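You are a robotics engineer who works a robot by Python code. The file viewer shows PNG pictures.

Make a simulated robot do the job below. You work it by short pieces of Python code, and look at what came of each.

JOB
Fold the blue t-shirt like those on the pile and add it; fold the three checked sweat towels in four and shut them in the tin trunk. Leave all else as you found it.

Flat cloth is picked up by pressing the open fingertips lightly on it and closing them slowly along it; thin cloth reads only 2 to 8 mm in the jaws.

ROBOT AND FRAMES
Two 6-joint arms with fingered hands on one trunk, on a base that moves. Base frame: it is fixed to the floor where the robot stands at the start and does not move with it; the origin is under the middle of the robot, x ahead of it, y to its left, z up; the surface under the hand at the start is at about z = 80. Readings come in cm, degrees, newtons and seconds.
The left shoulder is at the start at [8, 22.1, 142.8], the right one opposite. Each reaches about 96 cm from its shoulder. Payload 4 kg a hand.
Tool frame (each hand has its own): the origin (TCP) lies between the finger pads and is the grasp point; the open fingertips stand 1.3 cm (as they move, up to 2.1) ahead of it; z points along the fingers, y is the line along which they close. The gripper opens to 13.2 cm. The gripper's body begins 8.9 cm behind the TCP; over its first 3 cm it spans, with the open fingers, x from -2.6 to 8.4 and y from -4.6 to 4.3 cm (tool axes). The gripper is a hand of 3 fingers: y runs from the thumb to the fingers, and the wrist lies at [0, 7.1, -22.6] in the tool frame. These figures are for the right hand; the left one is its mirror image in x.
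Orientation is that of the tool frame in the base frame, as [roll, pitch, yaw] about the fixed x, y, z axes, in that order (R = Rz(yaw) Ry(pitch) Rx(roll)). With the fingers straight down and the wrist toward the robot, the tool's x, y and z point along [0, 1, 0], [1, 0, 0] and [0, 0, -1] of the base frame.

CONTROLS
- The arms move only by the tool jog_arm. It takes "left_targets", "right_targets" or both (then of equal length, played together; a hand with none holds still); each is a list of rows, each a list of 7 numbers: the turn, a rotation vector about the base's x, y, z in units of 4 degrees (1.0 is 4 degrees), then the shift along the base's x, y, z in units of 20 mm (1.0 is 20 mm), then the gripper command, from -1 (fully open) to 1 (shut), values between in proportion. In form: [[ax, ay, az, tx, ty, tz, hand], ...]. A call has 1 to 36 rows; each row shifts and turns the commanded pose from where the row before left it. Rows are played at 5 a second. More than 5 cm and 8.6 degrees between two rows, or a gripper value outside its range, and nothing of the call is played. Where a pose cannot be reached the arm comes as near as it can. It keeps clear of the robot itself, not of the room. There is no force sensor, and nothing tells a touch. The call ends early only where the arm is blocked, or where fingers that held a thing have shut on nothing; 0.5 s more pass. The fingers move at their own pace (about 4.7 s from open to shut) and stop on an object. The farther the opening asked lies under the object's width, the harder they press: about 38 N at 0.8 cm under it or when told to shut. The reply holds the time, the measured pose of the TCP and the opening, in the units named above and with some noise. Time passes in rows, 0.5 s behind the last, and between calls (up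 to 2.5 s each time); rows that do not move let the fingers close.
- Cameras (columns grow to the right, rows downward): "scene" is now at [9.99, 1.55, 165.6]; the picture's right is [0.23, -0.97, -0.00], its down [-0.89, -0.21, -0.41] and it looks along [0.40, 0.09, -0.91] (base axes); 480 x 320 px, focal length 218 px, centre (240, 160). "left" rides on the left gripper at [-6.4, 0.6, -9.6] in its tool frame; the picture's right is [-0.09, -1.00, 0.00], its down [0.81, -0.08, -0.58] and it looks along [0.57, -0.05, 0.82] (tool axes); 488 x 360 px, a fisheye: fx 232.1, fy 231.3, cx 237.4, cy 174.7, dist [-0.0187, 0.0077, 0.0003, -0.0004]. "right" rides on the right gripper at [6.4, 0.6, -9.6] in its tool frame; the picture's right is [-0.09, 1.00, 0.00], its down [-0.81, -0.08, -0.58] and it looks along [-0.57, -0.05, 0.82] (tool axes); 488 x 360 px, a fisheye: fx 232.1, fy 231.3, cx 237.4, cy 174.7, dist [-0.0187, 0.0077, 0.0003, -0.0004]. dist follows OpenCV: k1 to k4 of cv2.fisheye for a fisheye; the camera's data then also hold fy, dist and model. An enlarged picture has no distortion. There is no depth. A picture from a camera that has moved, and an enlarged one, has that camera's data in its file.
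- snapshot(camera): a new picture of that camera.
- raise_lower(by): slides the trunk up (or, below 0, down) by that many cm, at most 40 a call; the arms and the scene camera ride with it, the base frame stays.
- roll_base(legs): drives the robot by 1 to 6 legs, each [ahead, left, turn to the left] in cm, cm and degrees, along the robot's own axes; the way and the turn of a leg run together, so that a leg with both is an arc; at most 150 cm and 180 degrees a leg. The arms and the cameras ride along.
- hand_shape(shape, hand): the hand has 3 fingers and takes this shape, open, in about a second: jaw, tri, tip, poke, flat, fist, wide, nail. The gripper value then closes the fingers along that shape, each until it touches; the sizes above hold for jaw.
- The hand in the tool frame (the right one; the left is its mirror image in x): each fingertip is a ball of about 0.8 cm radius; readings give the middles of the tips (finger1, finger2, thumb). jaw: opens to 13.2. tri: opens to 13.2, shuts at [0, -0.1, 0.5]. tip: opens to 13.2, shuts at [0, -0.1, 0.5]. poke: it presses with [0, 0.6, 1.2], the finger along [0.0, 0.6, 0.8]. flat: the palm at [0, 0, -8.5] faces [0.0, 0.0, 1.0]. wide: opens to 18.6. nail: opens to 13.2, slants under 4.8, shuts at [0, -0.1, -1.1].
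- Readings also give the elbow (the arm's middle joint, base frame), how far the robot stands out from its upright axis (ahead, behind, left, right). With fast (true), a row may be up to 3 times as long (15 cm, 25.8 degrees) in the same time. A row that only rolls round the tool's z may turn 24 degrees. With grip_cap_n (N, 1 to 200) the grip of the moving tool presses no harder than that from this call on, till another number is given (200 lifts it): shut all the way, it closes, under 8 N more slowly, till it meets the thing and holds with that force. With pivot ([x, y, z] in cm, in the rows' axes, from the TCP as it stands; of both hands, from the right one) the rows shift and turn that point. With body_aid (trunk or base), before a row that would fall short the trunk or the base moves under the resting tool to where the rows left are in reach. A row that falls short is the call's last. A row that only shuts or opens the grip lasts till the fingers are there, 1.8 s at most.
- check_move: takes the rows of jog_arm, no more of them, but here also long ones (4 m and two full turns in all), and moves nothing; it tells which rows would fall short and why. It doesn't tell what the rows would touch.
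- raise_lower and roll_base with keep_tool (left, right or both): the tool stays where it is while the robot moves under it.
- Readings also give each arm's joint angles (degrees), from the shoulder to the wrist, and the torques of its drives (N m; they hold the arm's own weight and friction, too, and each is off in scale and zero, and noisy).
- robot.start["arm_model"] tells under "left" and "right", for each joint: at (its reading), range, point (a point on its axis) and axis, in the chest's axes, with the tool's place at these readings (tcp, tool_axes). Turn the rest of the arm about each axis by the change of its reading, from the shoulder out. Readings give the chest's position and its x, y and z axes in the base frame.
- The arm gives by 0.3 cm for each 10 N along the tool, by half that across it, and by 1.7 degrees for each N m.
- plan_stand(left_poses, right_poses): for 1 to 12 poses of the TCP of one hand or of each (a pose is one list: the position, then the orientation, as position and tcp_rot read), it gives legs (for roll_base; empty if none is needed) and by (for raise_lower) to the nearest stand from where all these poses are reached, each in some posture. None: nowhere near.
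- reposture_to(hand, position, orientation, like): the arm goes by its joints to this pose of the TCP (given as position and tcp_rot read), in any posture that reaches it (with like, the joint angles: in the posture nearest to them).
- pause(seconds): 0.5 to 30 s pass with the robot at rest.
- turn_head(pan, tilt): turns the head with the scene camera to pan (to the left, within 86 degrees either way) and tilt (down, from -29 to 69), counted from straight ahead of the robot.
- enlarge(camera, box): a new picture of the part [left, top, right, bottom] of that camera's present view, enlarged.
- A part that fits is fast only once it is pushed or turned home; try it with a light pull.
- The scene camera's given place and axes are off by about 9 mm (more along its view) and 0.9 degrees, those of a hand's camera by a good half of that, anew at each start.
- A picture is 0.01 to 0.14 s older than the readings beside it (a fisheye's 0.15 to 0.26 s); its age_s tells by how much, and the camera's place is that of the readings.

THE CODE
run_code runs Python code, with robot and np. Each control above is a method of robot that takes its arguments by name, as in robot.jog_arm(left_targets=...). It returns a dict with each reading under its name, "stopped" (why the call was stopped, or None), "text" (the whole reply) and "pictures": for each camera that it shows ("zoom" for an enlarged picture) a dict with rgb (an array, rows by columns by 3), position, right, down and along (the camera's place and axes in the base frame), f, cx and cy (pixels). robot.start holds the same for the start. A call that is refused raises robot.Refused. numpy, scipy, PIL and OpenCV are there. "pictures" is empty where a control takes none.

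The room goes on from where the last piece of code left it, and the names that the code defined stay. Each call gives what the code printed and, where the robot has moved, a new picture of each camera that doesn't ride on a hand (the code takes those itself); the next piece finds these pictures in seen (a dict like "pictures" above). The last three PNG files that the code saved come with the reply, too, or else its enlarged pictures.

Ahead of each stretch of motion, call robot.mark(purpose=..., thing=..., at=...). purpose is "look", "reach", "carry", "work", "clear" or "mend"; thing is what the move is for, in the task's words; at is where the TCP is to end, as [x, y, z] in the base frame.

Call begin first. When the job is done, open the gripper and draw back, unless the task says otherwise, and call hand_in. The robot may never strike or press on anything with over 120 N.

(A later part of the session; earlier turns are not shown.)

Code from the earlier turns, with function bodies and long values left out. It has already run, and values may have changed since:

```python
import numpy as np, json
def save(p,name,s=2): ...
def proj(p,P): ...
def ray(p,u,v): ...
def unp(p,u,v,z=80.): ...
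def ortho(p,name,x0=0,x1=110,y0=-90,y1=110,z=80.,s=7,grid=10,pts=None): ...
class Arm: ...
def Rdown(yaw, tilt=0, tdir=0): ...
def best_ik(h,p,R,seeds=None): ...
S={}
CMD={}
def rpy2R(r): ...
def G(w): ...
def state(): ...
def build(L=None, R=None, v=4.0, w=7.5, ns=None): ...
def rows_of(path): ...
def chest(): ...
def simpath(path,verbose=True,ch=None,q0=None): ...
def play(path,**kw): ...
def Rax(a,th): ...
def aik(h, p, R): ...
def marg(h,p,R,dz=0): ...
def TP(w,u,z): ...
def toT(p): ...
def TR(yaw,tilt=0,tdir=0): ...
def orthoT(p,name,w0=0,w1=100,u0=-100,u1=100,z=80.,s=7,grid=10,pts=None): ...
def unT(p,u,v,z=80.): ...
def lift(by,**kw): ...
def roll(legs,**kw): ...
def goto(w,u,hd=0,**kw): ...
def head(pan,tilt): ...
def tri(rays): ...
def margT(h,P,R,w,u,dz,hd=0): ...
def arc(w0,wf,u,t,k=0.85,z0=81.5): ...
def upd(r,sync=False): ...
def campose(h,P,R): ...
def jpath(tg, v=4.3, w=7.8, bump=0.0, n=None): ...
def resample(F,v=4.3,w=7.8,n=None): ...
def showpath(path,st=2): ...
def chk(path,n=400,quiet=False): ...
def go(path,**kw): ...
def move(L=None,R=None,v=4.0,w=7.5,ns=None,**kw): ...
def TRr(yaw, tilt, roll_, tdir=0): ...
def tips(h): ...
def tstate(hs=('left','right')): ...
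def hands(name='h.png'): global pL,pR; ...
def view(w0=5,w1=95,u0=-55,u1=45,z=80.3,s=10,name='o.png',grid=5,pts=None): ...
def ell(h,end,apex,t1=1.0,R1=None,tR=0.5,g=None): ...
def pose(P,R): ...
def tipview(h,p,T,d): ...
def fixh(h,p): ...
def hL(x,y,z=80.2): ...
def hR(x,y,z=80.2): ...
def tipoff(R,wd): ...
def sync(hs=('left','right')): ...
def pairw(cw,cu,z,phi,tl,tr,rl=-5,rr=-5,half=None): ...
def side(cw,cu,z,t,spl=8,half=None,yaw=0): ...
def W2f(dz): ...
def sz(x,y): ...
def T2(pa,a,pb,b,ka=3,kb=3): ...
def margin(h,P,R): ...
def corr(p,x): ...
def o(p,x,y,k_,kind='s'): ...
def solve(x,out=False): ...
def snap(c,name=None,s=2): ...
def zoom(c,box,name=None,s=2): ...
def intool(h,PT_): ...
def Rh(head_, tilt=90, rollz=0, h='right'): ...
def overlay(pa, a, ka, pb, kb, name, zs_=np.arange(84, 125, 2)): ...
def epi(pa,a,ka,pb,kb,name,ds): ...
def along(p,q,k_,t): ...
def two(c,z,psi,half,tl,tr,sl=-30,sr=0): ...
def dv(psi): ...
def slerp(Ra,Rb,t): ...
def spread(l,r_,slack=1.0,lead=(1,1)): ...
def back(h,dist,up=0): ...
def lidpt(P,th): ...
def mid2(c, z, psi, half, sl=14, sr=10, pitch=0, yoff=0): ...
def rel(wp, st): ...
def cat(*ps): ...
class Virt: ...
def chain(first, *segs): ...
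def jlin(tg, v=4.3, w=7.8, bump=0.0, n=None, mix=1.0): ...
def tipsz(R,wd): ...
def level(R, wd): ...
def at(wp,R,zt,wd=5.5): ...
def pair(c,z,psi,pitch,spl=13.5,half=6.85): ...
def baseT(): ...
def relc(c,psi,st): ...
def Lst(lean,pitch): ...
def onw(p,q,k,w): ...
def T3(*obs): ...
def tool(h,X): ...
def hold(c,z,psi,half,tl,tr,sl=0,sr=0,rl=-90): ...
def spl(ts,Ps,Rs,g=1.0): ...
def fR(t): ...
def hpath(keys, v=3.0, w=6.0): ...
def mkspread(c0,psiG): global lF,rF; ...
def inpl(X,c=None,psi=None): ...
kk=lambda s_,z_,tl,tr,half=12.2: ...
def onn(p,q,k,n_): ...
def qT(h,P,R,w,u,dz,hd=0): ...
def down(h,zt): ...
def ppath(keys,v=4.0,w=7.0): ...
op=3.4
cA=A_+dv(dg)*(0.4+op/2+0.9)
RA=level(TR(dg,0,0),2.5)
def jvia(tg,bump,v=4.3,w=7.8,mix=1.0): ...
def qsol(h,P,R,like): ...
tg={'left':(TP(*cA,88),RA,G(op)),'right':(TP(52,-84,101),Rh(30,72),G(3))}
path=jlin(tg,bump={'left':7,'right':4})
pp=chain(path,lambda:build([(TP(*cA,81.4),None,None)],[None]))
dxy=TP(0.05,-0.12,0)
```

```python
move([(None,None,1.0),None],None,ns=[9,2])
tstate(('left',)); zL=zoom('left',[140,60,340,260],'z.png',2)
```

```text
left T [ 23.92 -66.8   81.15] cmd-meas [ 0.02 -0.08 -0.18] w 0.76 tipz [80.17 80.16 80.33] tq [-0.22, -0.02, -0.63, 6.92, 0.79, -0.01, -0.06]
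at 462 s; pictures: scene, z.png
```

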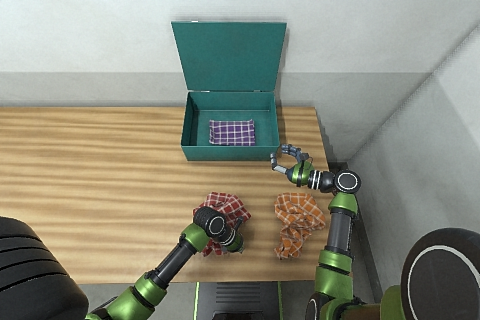

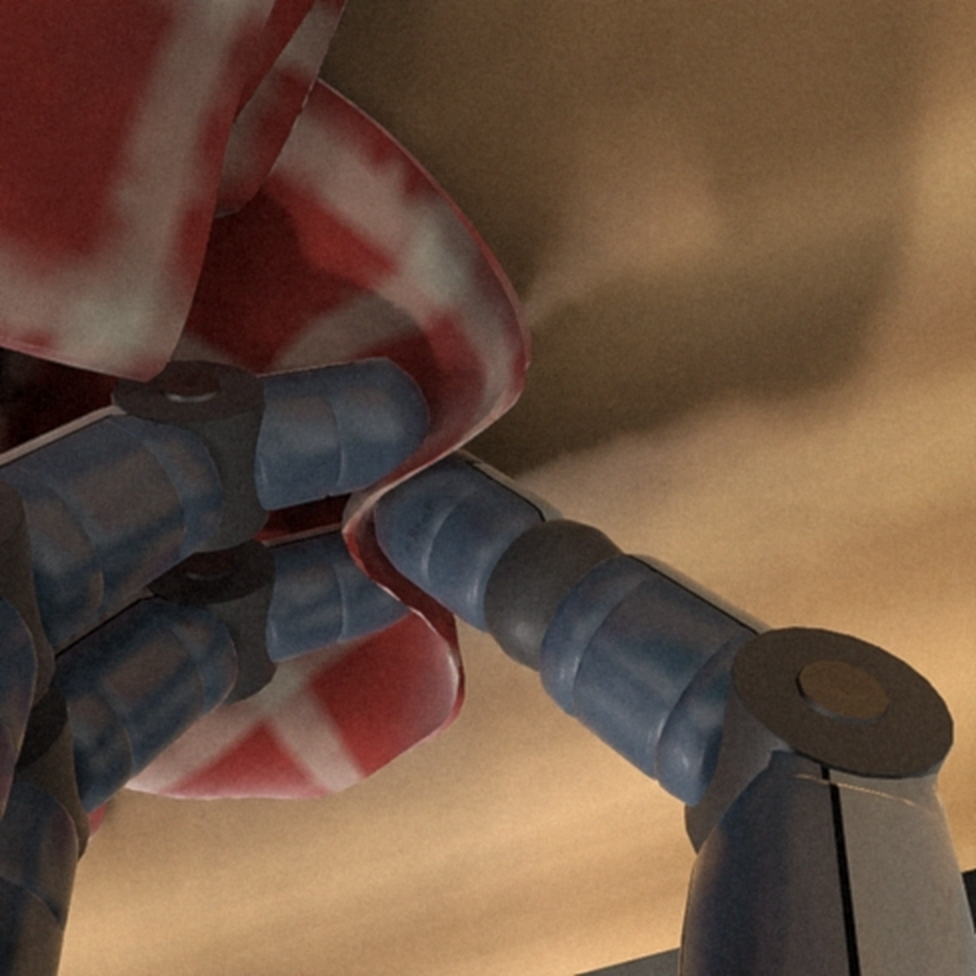

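```python
robot.mark(purpose='work',thing='red sweat towel',at=[float(x) for x in TP(51,-62,134)])
lift(12.4); tstate(('left',))
if S['left_gripper_width']>0.2:
    ts3=[0,0.5,1]
    fL=spl(ts3,[CMD['left'][0],TP(35,-63,113),TP(50,-60,134)],[CMD['left'][1],TR(100,22,-75),Rh(-47,62,-90,'left')])
    path=resample({'left':fL},v=3.5,w=6.5); showpath(path); simpath(path)
    if go(path):
        tstate(); hands(); sc=snap('scene')
        c_=proj(sc,np.array([TP(50,-61,112)]))[0]
        zS=zoom('scene',[c_[0]-75,c_[1]-65,c_[0]+75,c_[1]+60],'z.png',3)
```

```text
left T [ 23.9  -66.82  93.41] cmd-meas [0. 0. 0.] w 0.76 tipz [92.42 92.42 92.59] tq [-0.36, 0.99, 0.02, 6.83, 0.63, -0.08, -0.07]
left [[26, -66, 98], [29, -65, 103], [32, -64, 108], [35, -63, 114], [39, -62, 119], [42, -61, 124], [46, -61, 129], [50, -60, 134]]
left rows 16 maxerr 0.00 bad [] qmin [-32. -27.   0. 114.  42. -90.  92.] qmax [ 13. -14.   0. 140.  81. -58. 126.] end [ 12. -14.   0. 140.  81. -58. 126.] step 6
left T [ 50.06 -59.96 134.06] cmd-meas [-0.06 -0.04 -0.06] w 0.61 tipz [132.49 132.79 133.42] tq [0.41, 5.4, -0.13, 7.25, 1.14, 0.64, -0.09]
right T [ 52.02 -83.83 113.48] cmd-meas [-0.04 -0.01 -0.05] w 3.0 tipz [113.65 111.34 112.55] tq [-0.47, 7.56, 0.15, 9.35, 0.98, -0.04, -0.29]
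at 469 s; pictures: scene, h.png, z.png
```

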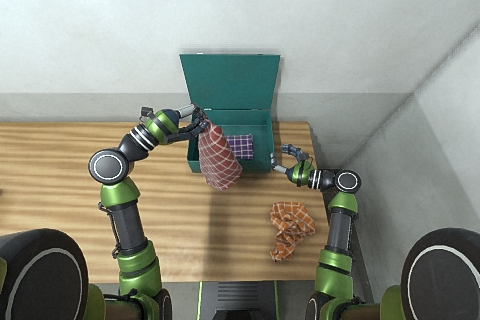

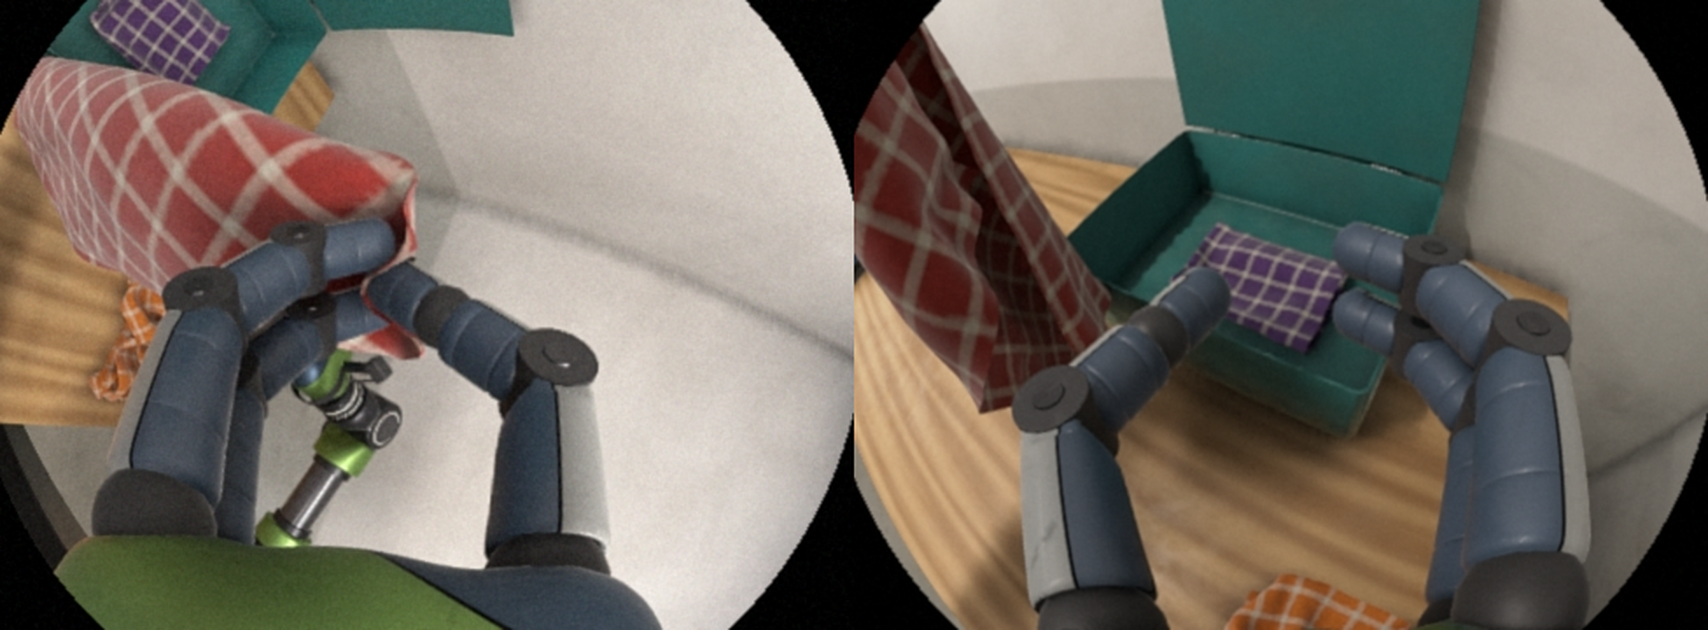

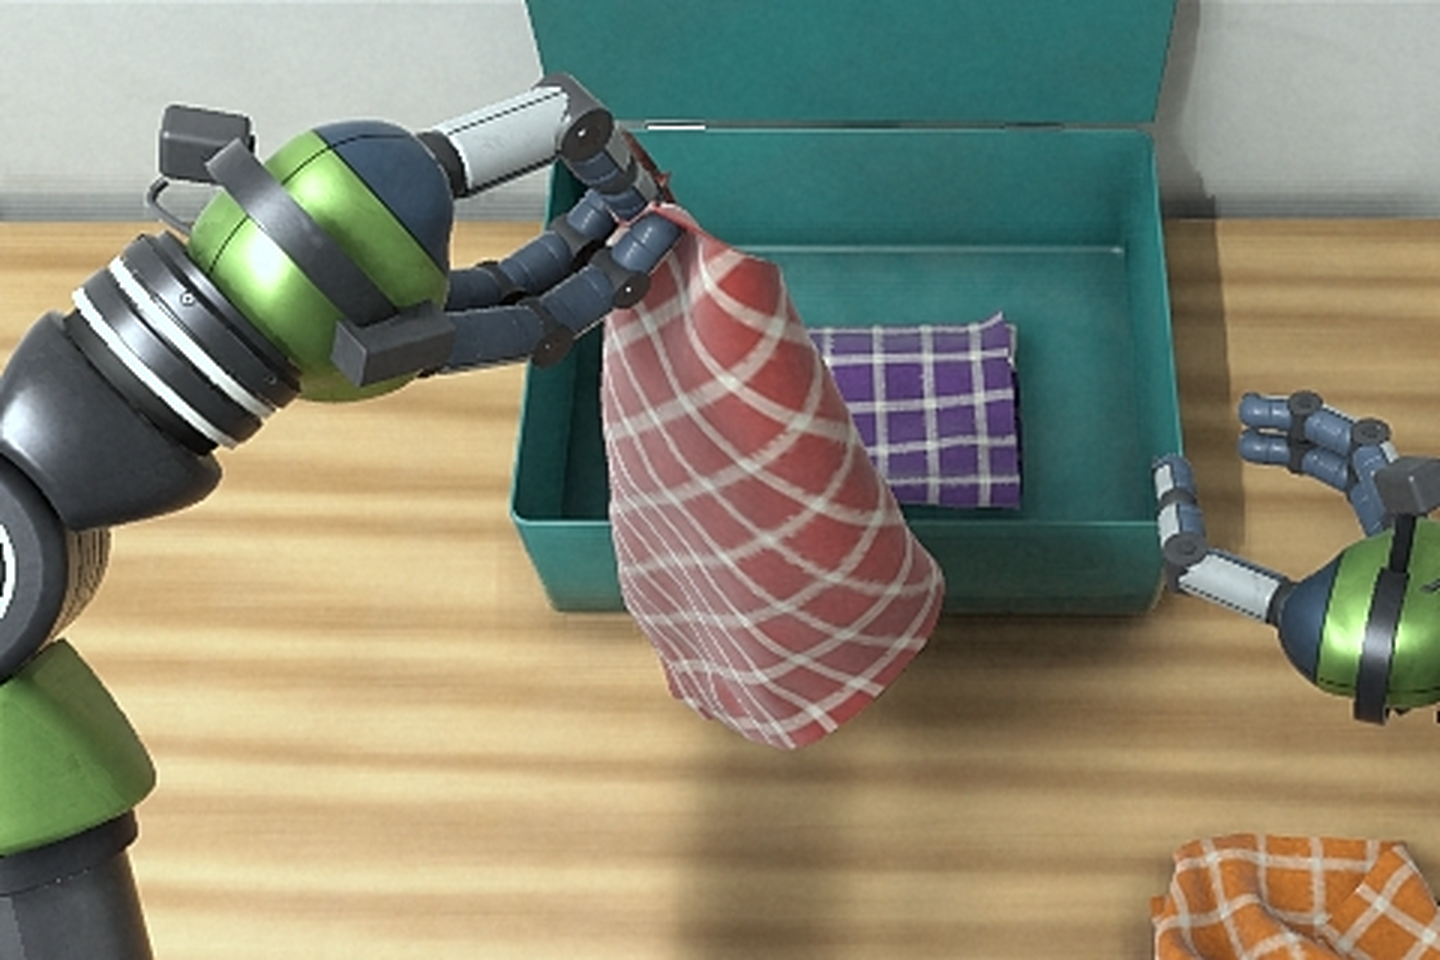

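```python
goto(2.5,-18,0); robot.pause(seconds=1.0); tstate(); hands(); sc=snap('scene')
c_=proj(sc,np.array([TP(50,-9,112)]))[0]
zS=zoom('scene',[c_[0]-75,c_[1]-65,c_[0]+75,c_[1]+60],'z.png',3)
zR=zoom('right',[0,0,200,260],'z2.png',2)
```

```text
base T [  2.5 -18.6   0. ] 0.6
left T [ 50.    -7.78 134.06] cmd-meas [0. 0. 0.] w 0.61 tipz [132.49 132.8  133.42] tq [-0.47, 5.59, -0.57, 7.67, 0.99, 0.67, -0.08]
right T [ 52.31 -31.6  113.45] cmd-meas [0. 0. 0.] w 3.0 tipz [113.62 111.31 112.51] tq [0.44, 8.01, 0.41, 8.74, 1.11, -0.04, -0.33]
at 478 s; pictures: scene, h.png, z.png, z2.png
```

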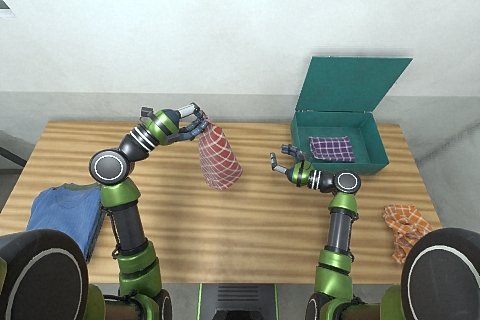

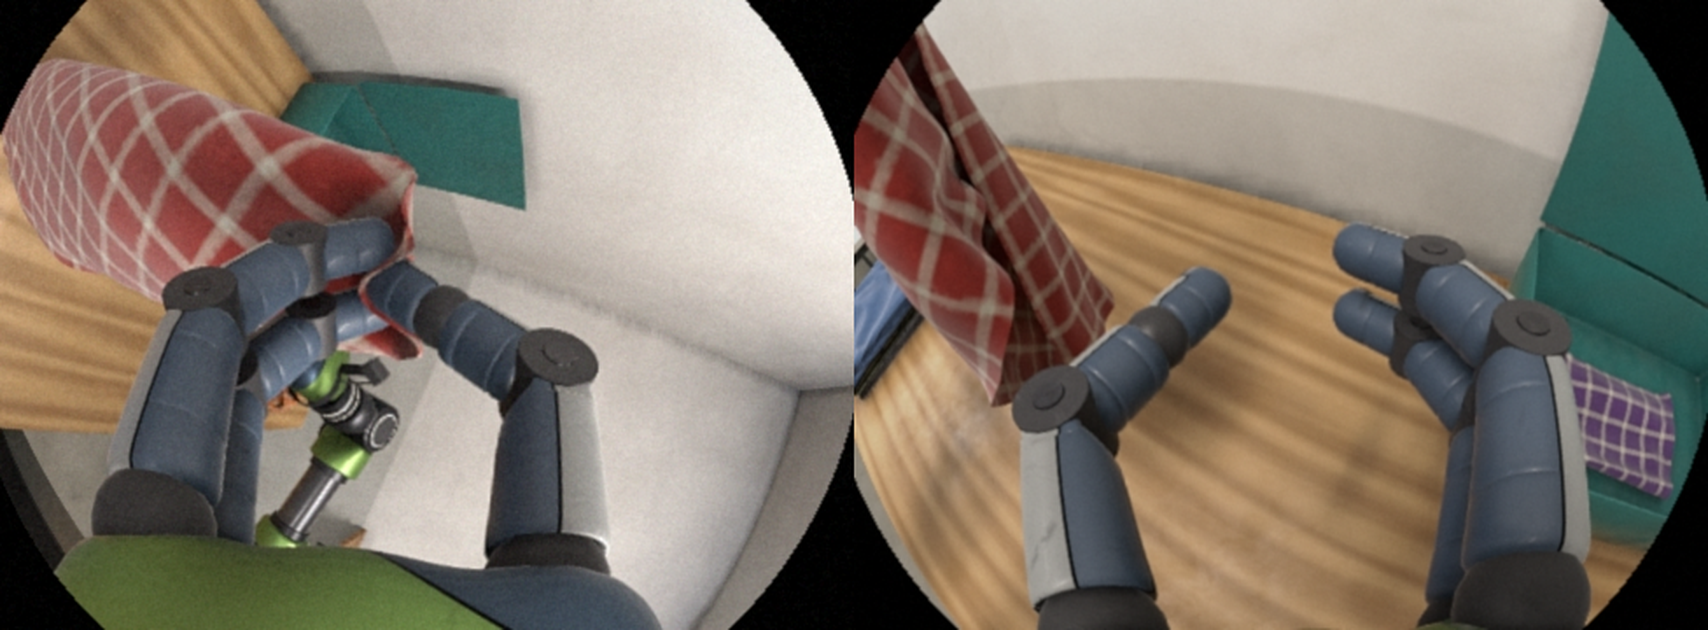

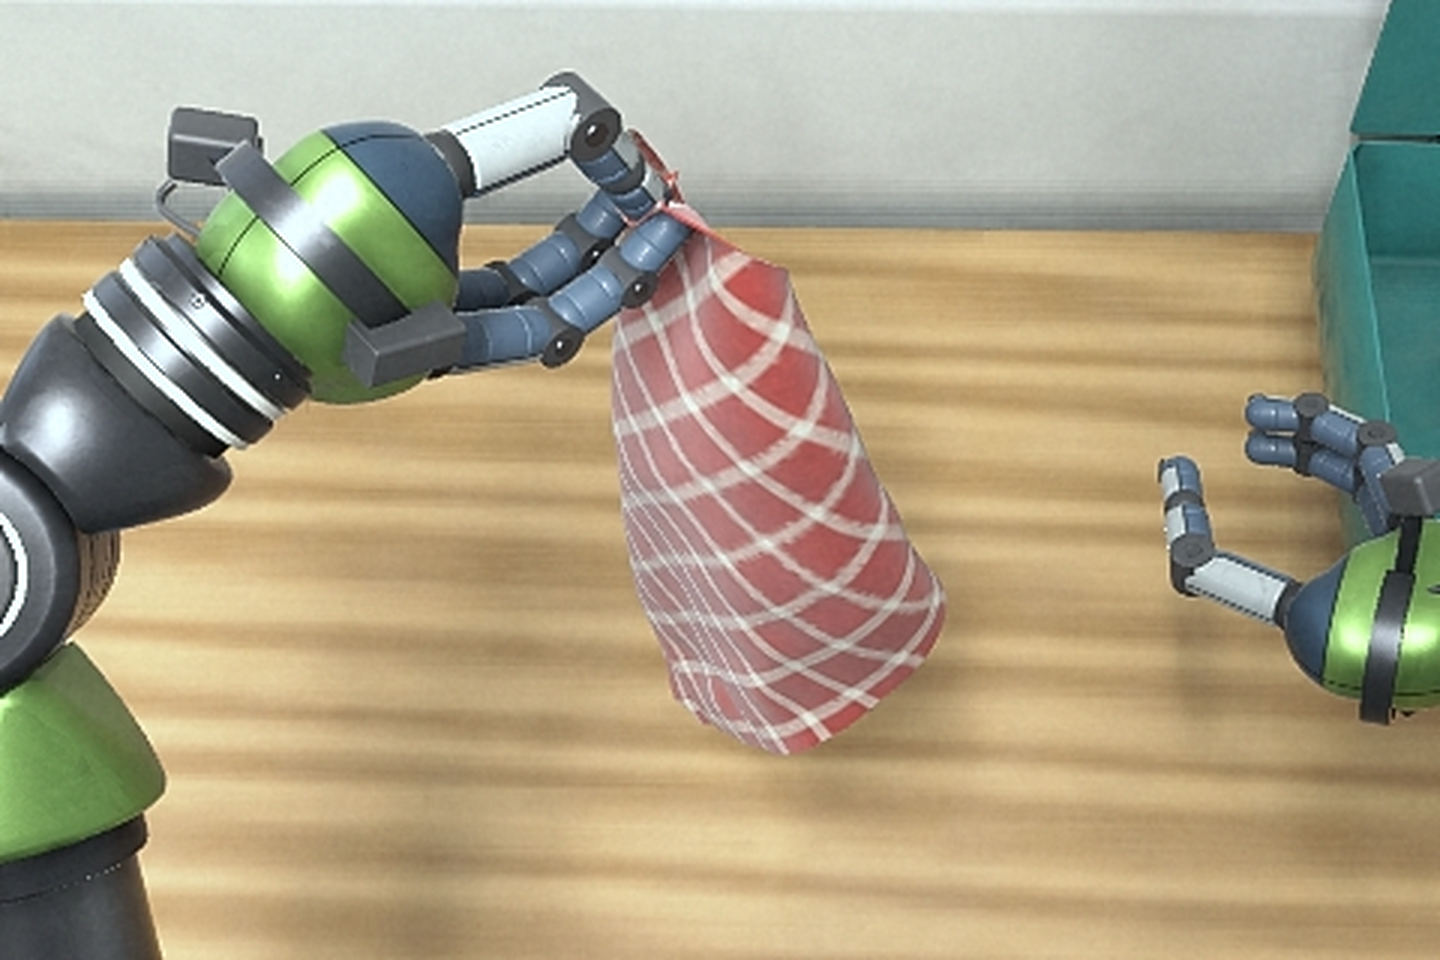

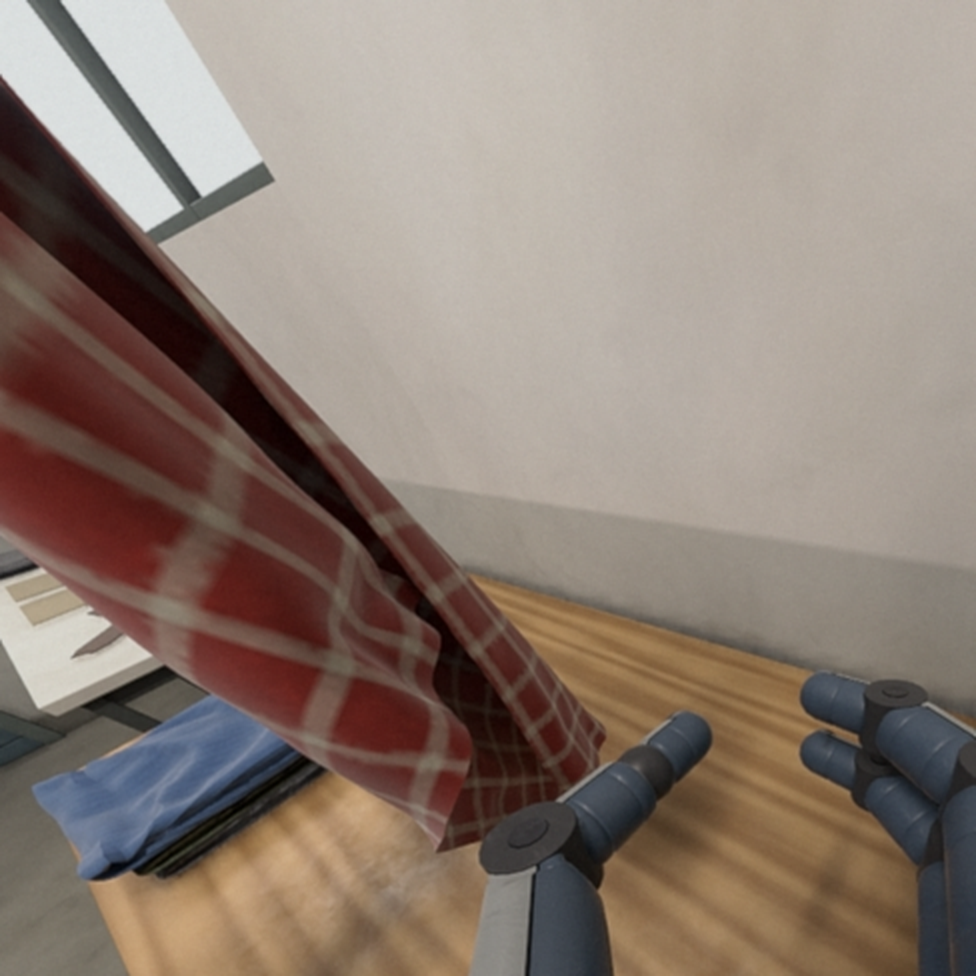

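```python
import inspect
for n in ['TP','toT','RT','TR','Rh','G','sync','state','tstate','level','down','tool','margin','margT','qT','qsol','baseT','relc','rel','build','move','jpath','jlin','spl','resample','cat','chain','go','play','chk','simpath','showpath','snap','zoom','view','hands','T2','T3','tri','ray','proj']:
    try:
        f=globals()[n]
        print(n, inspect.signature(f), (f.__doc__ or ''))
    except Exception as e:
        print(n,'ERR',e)
print(tstate())
hands()
```

```text
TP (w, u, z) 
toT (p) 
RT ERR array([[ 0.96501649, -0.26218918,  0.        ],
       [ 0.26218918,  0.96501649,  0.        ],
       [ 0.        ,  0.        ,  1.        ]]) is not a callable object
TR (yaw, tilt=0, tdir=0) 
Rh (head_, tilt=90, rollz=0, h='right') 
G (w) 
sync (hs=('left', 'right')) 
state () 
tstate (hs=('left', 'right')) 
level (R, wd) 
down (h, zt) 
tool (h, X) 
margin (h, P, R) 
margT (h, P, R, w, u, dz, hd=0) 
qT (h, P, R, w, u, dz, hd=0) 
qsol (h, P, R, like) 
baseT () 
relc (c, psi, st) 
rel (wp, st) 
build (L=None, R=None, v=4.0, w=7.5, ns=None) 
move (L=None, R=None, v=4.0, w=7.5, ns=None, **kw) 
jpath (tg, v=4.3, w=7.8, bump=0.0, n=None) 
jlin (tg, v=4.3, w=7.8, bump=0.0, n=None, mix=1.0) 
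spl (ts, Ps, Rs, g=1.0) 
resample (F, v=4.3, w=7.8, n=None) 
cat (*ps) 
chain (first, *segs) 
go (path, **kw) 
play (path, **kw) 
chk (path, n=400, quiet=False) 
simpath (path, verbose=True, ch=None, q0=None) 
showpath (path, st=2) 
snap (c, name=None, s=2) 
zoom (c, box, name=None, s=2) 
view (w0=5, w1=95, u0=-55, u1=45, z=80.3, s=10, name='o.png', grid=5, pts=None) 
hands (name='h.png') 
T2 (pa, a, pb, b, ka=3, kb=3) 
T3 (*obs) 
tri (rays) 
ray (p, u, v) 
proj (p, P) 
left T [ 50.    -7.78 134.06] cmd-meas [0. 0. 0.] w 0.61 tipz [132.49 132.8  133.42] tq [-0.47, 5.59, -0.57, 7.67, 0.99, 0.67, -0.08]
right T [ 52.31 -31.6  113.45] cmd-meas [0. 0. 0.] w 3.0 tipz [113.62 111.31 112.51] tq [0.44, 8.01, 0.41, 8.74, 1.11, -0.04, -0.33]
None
at 480 s; pictures: h.png
```

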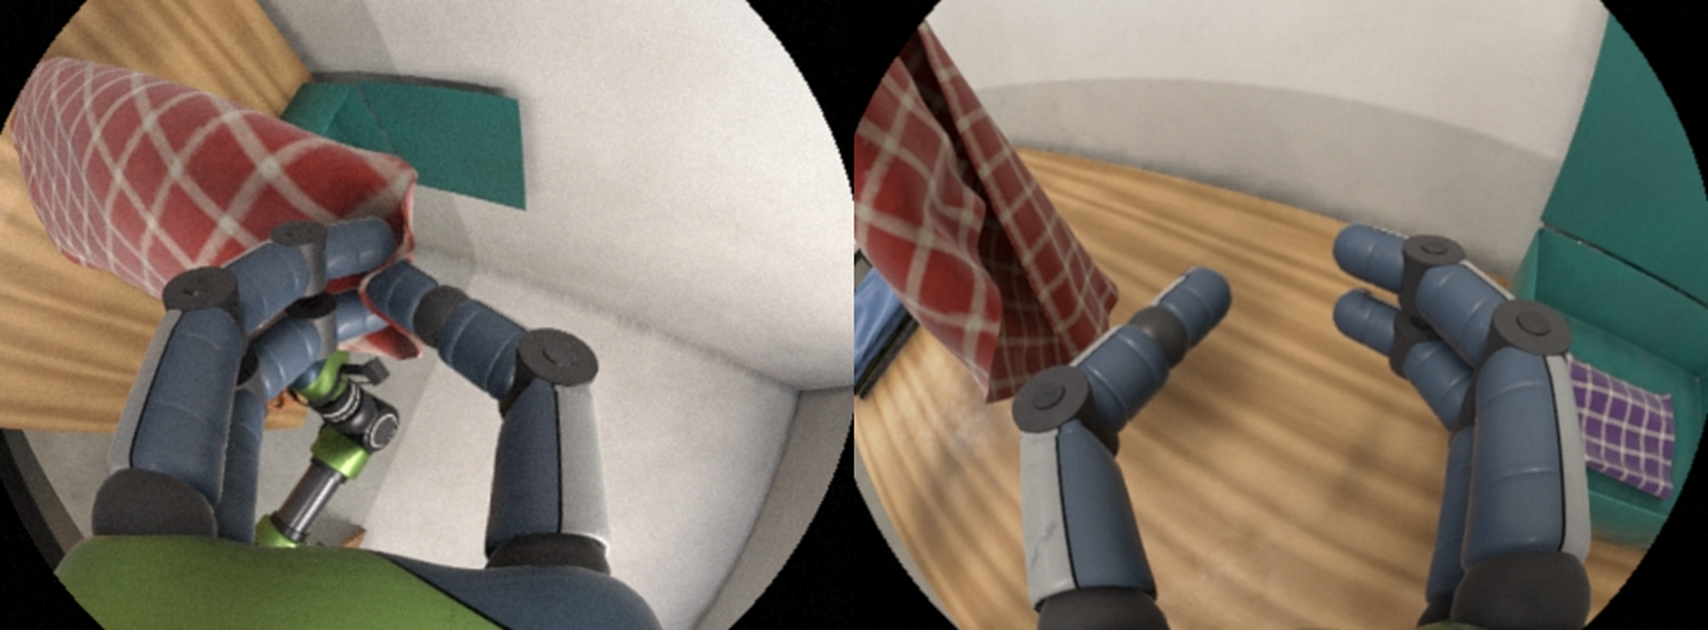

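```python
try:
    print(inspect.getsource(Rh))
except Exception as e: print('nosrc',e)
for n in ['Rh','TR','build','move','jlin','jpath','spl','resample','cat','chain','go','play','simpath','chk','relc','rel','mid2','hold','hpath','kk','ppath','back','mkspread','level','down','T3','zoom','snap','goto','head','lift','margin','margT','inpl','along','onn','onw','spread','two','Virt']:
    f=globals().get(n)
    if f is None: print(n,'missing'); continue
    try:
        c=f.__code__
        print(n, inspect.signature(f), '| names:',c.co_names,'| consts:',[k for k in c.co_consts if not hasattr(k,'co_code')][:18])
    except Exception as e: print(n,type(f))
p=snap('scene','s.png',3)
```

```text
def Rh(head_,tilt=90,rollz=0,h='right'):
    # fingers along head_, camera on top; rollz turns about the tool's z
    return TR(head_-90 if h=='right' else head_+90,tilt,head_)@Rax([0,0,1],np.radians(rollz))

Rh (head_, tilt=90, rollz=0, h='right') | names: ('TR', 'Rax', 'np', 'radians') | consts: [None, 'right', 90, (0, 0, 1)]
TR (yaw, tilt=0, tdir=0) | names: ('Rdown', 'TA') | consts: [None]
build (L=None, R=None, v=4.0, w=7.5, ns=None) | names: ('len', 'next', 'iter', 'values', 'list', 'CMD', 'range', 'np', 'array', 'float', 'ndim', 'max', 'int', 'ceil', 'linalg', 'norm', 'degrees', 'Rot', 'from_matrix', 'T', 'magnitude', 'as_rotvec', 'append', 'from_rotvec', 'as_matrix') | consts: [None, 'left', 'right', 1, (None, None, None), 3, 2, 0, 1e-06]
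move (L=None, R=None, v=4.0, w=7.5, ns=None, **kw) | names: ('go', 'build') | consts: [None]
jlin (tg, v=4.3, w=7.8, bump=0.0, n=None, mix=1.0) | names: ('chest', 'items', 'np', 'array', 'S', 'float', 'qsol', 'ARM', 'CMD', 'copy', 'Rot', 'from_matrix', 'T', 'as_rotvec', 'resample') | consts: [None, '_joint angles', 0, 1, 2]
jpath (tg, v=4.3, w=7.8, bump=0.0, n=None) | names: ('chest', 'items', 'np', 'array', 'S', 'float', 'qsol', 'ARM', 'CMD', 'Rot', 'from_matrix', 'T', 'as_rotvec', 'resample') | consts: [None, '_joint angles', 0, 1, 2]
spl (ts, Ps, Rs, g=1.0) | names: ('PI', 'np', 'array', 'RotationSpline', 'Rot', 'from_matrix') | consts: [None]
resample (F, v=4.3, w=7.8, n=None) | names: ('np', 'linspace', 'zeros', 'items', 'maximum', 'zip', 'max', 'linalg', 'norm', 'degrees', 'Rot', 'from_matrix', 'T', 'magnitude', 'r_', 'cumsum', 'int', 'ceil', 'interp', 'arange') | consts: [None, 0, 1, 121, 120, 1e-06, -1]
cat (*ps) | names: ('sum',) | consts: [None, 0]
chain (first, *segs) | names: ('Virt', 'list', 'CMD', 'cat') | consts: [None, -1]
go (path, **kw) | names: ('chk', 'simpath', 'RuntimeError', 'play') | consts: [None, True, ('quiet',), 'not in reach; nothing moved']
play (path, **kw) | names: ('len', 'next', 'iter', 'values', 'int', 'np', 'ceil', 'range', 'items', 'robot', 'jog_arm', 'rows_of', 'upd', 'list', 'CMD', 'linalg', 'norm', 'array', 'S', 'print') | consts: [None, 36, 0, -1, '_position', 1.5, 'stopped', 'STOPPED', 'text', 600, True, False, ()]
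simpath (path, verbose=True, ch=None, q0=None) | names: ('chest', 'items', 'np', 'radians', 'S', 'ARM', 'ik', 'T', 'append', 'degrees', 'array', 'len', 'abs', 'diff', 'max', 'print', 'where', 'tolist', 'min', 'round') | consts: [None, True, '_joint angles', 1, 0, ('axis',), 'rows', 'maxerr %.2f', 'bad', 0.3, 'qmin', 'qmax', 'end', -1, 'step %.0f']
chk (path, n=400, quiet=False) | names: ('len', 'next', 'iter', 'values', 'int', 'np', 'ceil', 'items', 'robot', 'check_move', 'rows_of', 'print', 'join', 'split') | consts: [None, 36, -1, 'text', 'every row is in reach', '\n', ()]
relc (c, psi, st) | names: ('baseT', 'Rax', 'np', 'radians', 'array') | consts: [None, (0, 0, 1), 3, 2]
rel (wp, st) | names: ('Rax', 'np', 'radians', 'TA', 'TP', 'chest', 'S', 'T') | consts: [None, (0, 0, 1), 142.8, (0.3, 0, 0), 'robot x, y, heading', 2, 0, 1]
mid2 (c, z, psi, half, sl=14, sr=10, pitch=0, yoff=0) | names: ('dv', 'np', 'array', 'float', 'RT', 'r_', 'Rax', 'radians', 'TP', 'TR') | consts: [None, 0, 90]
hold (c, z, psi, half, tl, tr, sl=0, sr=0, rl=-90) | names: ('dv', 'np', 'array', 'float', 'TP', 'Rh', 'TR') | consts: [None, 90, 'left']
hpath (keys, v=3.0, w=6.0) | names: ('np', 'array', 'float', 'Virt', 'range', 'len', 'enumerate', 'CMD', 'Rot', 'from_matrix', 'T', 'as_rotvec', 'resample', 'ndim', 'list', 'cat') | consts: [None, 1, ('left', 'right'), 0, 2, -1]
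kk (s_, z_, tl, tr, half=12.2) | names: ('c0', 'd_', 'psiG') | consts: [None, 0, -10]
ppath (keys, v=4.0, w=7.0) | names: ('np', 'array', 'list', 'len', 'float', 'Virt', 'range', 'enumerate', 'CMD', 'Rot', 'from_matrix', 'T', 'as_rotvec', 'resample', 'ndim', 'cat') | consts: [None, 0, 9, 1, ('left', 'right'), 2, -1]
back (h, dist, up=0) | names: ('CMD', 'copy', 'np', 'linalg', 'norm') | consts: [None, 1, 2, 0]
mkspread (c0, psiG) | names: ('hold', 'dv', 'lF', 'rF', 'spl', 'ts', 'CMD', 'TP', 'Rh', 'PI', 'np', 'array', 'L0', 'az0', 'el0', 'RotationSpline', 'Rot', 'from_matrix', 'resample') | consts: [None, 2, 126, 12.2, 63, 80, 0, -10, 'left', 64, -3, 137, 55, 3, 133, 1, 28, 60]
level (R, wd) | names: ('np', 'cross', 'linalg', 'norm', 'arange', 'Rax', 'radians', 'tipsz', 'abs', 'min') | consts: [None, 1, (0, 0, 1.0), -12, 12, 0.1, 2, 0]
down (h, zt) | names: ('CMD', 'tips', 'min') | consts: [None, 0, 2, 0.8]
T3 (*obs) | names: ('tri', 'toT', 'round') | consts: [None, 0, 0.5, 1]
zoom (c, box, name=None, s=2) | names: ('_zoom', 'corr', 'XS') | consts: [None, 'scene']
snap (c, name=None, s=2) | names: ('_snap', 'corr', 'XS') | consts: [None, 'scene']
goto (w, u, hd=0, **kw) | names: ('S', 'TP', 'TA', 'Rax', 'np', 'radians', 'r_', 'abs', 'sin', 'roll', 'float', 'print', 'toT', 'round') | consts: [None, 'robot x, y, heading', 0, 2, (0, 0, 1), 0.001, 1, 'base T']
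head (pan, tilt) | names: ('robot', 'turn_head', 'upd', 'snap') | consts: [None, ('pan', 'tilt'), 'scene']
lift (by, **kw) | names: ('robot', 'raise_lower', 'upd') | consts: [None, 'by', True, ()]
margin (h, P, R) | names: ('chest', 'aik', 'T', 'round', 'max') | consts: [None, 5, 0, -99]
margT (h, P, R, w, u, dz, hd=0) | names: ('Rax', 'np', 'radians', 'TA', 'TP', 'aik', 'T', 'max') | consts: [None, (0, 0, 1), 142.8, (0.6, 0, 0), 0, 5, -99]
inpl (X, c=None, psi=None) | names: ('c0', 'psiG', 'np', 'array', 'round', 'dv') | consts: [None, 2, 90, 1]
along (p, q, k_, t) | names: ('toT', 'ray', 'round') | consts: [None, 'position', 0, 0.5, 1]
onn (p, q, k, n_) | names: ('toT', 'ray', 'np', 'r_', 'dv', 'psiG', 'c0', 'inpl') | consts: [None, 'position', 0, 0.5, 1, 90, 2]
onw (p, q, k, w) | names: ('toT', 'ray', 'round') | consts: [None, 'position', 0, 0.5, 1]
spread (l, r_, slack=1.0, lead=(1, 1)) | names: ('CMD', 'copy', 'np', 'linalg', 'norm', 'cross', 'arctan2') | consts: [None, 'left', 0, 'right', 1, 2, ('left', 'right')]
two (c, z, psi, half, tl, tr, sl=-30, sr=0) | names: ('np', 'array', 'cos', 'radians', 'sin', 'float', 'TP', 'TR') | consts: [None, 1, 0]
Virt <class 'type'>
at 480 s; pictures: s.png
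```

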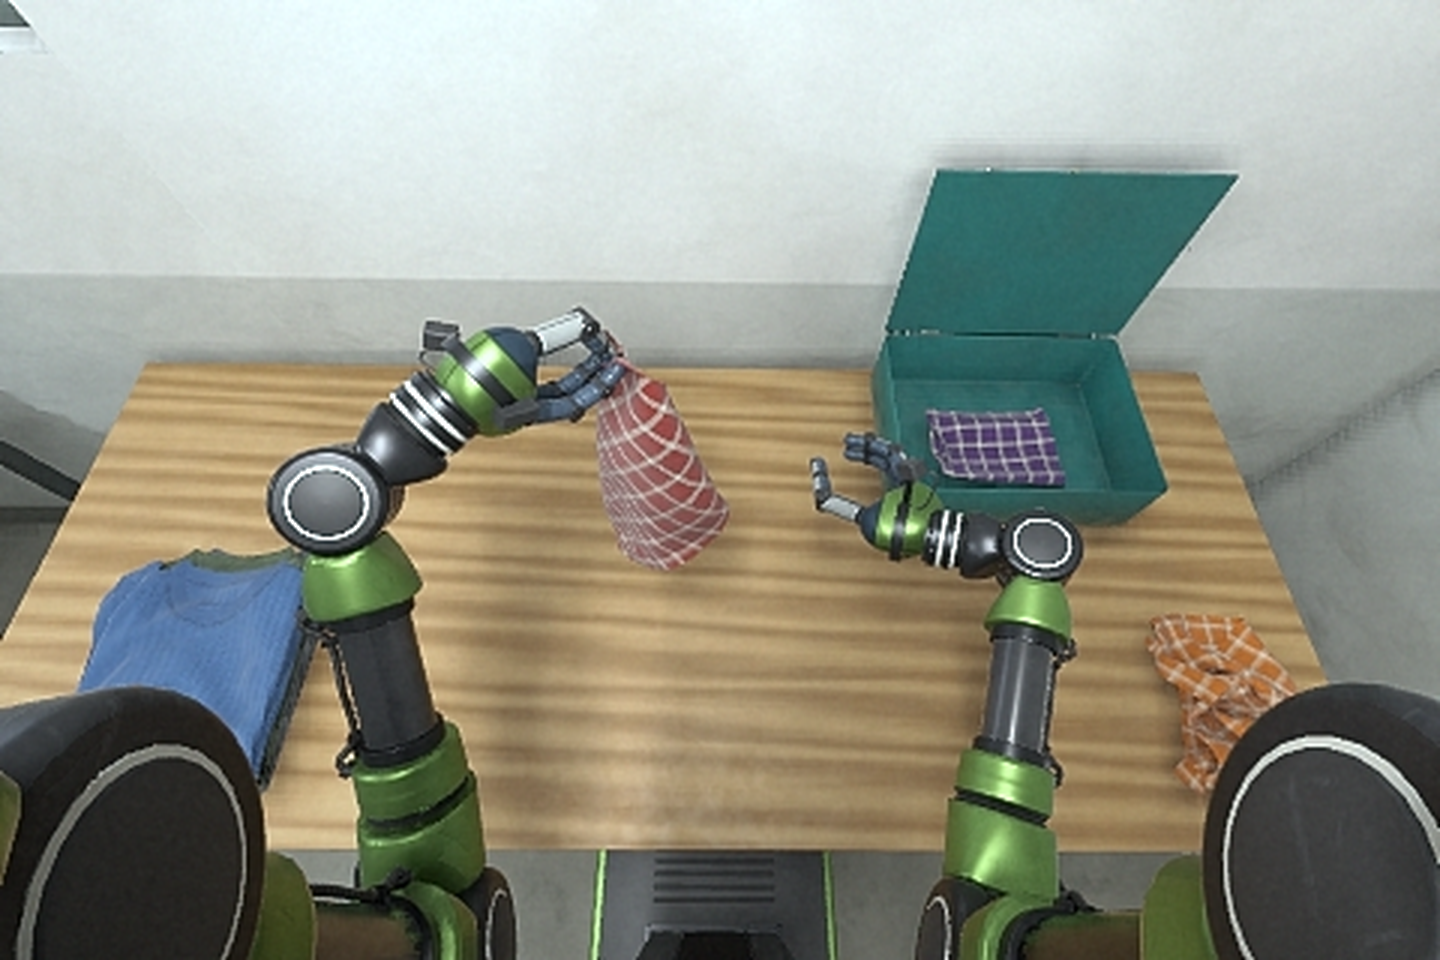

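```python
zs=zoom('scene',[175,95,265,200],'zs.png',2)
zr=zoom('right',[0,0,190,250],'zr.png',2)
print(zs['rgb'].shape,zr['rgb'].shape)
```

```text
(320, 480, 3) (488, 488, 3)
at 480 s; pictures: zs.png, zr.png
```

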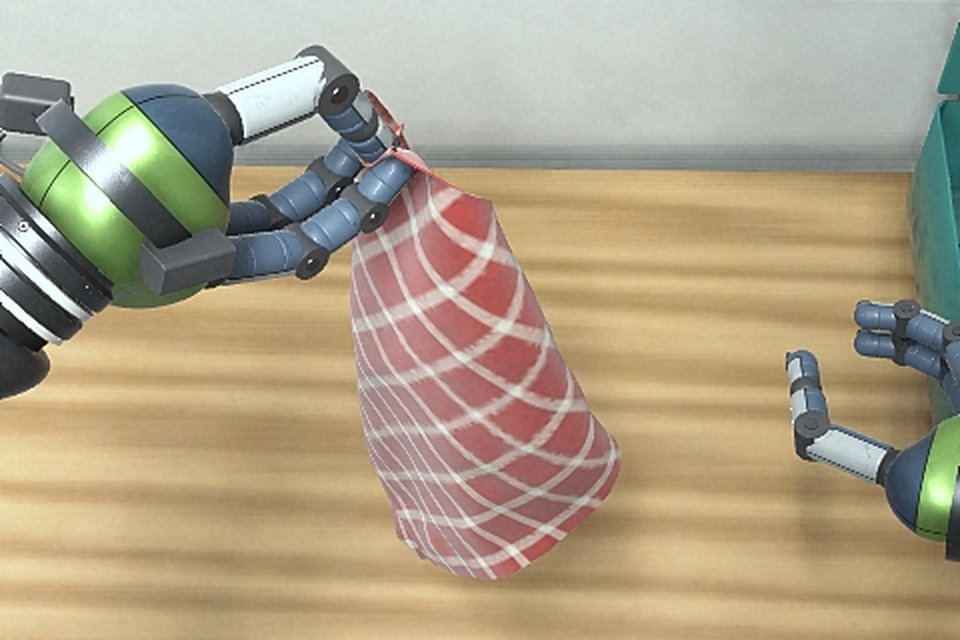

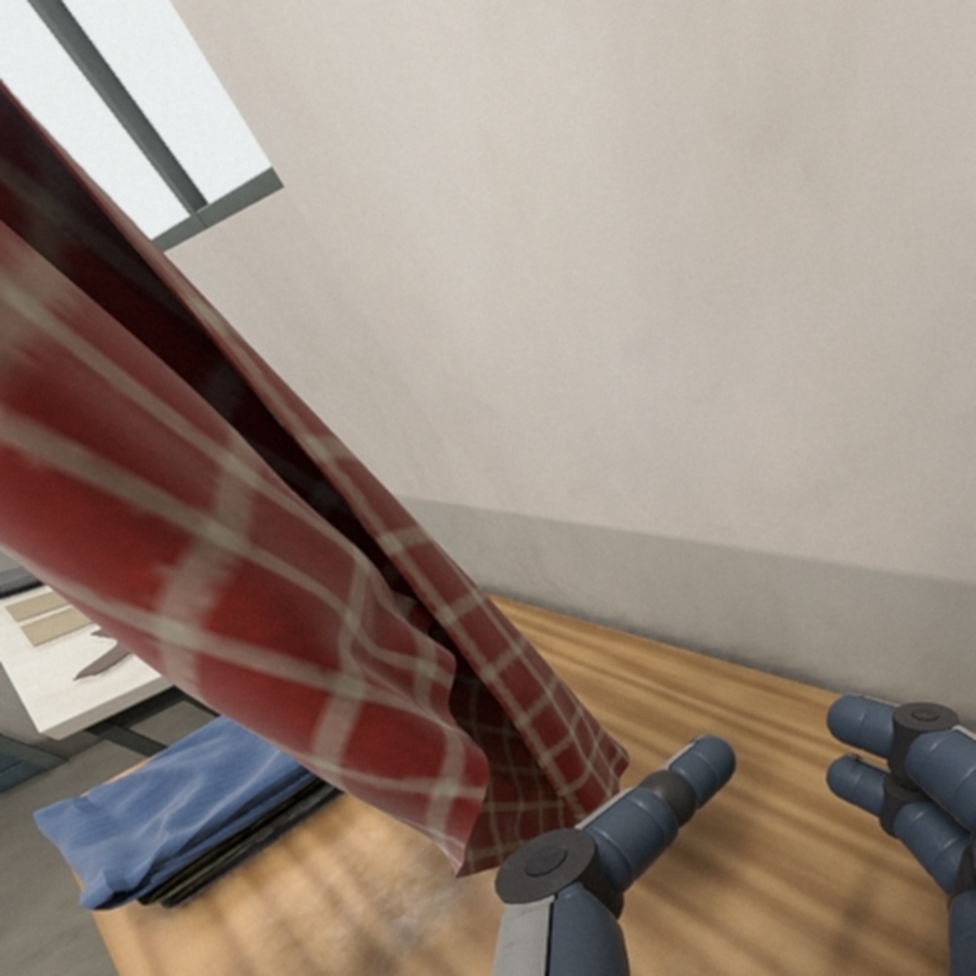

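```python
A=toT(S['left_position']); print('cam',toT(zr['position']).round(1))
for nm,q in dict(B=(625,760),B2=(620,775),low=(460,875),hemc=(400,595),e1=(490,597),e2=(330,440)).items():
    print(nm,[(along(zr,q,2,t).tolist(),round(np.linalg.norm(along(zr,q,2,t)-A),1)) for t in (28,32,36,40,44,48)])
for z in (134,140,146):
  for w in (50,56):
    print(z,w,[margin('left',TP(w,-8,z),Rh(hd,62,-90,'left')) for hd in (-47,-60,-75,-90)])
for z in (92,98,104):
    print('R',z,[[margin('right',TP(58,-14,z),Rh(hd,tl)) for hd in (20,40,60)] for tl in (90,75,60)])
zr2=zoom('right',[70,120,180,250],'zr2.png',2)
```

```text
cam [ 46.1 -35.8 122.8]
B [([54.1, -17.2, 103.5], np.float64(32.2)), ([55.3, -14.6, 100.7], np.float64(34.5)), ([56.5, -12.0, 97.9], np.float64(37.0)), ([57.6, -9.3, 95.2], np.float64(39.6)), ([58.8, -6.7, 92.4], np.float64(42.6)), ([59.9, -4.0, 89.6], np.float64(45.7))]
B2 [([53.2, -17.4, 102.9], np.float64(32.8)), ([54.2, -14.8, 100.1], np.float64(34.9)), ([55.2, -12.1, 97.3], np.float64(37.4)), ([56.2, -9.5, 94.4], np.float64(40.2)), ([57.2, -6.9, 91.6], np.float64(43.1)), ([58.2, -4.3, 88.7], np.float64(46.2))]
low [([43.1, -15.1, 104.3], np.float64(31.4)), ([42.6, -12.1, 101.6], np.float64(33.6)), ([42.2, -9.1, 99.0], np.float64(35.9)), ([41.8, -6.2, 96.3], np.float64(38.7)), ([41.3, -3.2, 93.7], np.float64(41.5)), ([40.9, -0.2, 91.0], np.float64(44.7))]
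hemc [([52.3, -9.6, 115.1], np.float64(19.2)), ([53.2, -5.9, 114.0], np.float64(20.4)), ([54.1, -2.1, 112.9], np.float64(22.3)), ([55.0, 1.6, 111.8], np.float64(24.7)), ([55.9, 5.4, 110.7], np.float64(27.5)), ([56.7, 9.1, 109.6], np.float64(30.5))]
e1 [([55.5, -11.0, 113.7], np.float64(21.3)), ([56.8, -7.5, 112.4], np.float64(22.7)), ([58.2, -4.0, 111.1], np.float64(24.7)), ([59.5, -0.4, 109.8], np.float64(27.1)), ([60.8, 3.1, 108.5], np.float64(29.8)), ([62.2, 6.6, 107.2], np.float64(32.8))]
e2 [([54.6, -9.2, 120.7], np.float64(14.2)), ([55.8, -5.4, 120.4], np.float64(15.0)), ([57.0, -1.6, 120.0], np.float64(16.9)), ([58.2, 2.2, 119.7], np.float64(19.3)), ([59.4, 6.0, 119.4], np.float64(22.2)), ([60.6, 9.8, 119.1], np.float64(25.4))]
134 50 [7, 14, 24, 19]
134 56 [16, 24, 32, 19]
140 50 [1, 9, 19, 22]
140 56 [11, 19, 30, 22]
146 50 [-3, 5, 16, 25]
146 56 [7, 15, 27, 25]
R 92 [[-99, -99, -99], [34, 22, -99], [50, 41, 20]]
R 98 [[36, 26, -99], [55, 48, 26], [63, 47, 26]]
R 104 [[47, 44, 20], [59, 47, 23], [54, 43, 21]]
at 480 s; pictures: zr2.png
```

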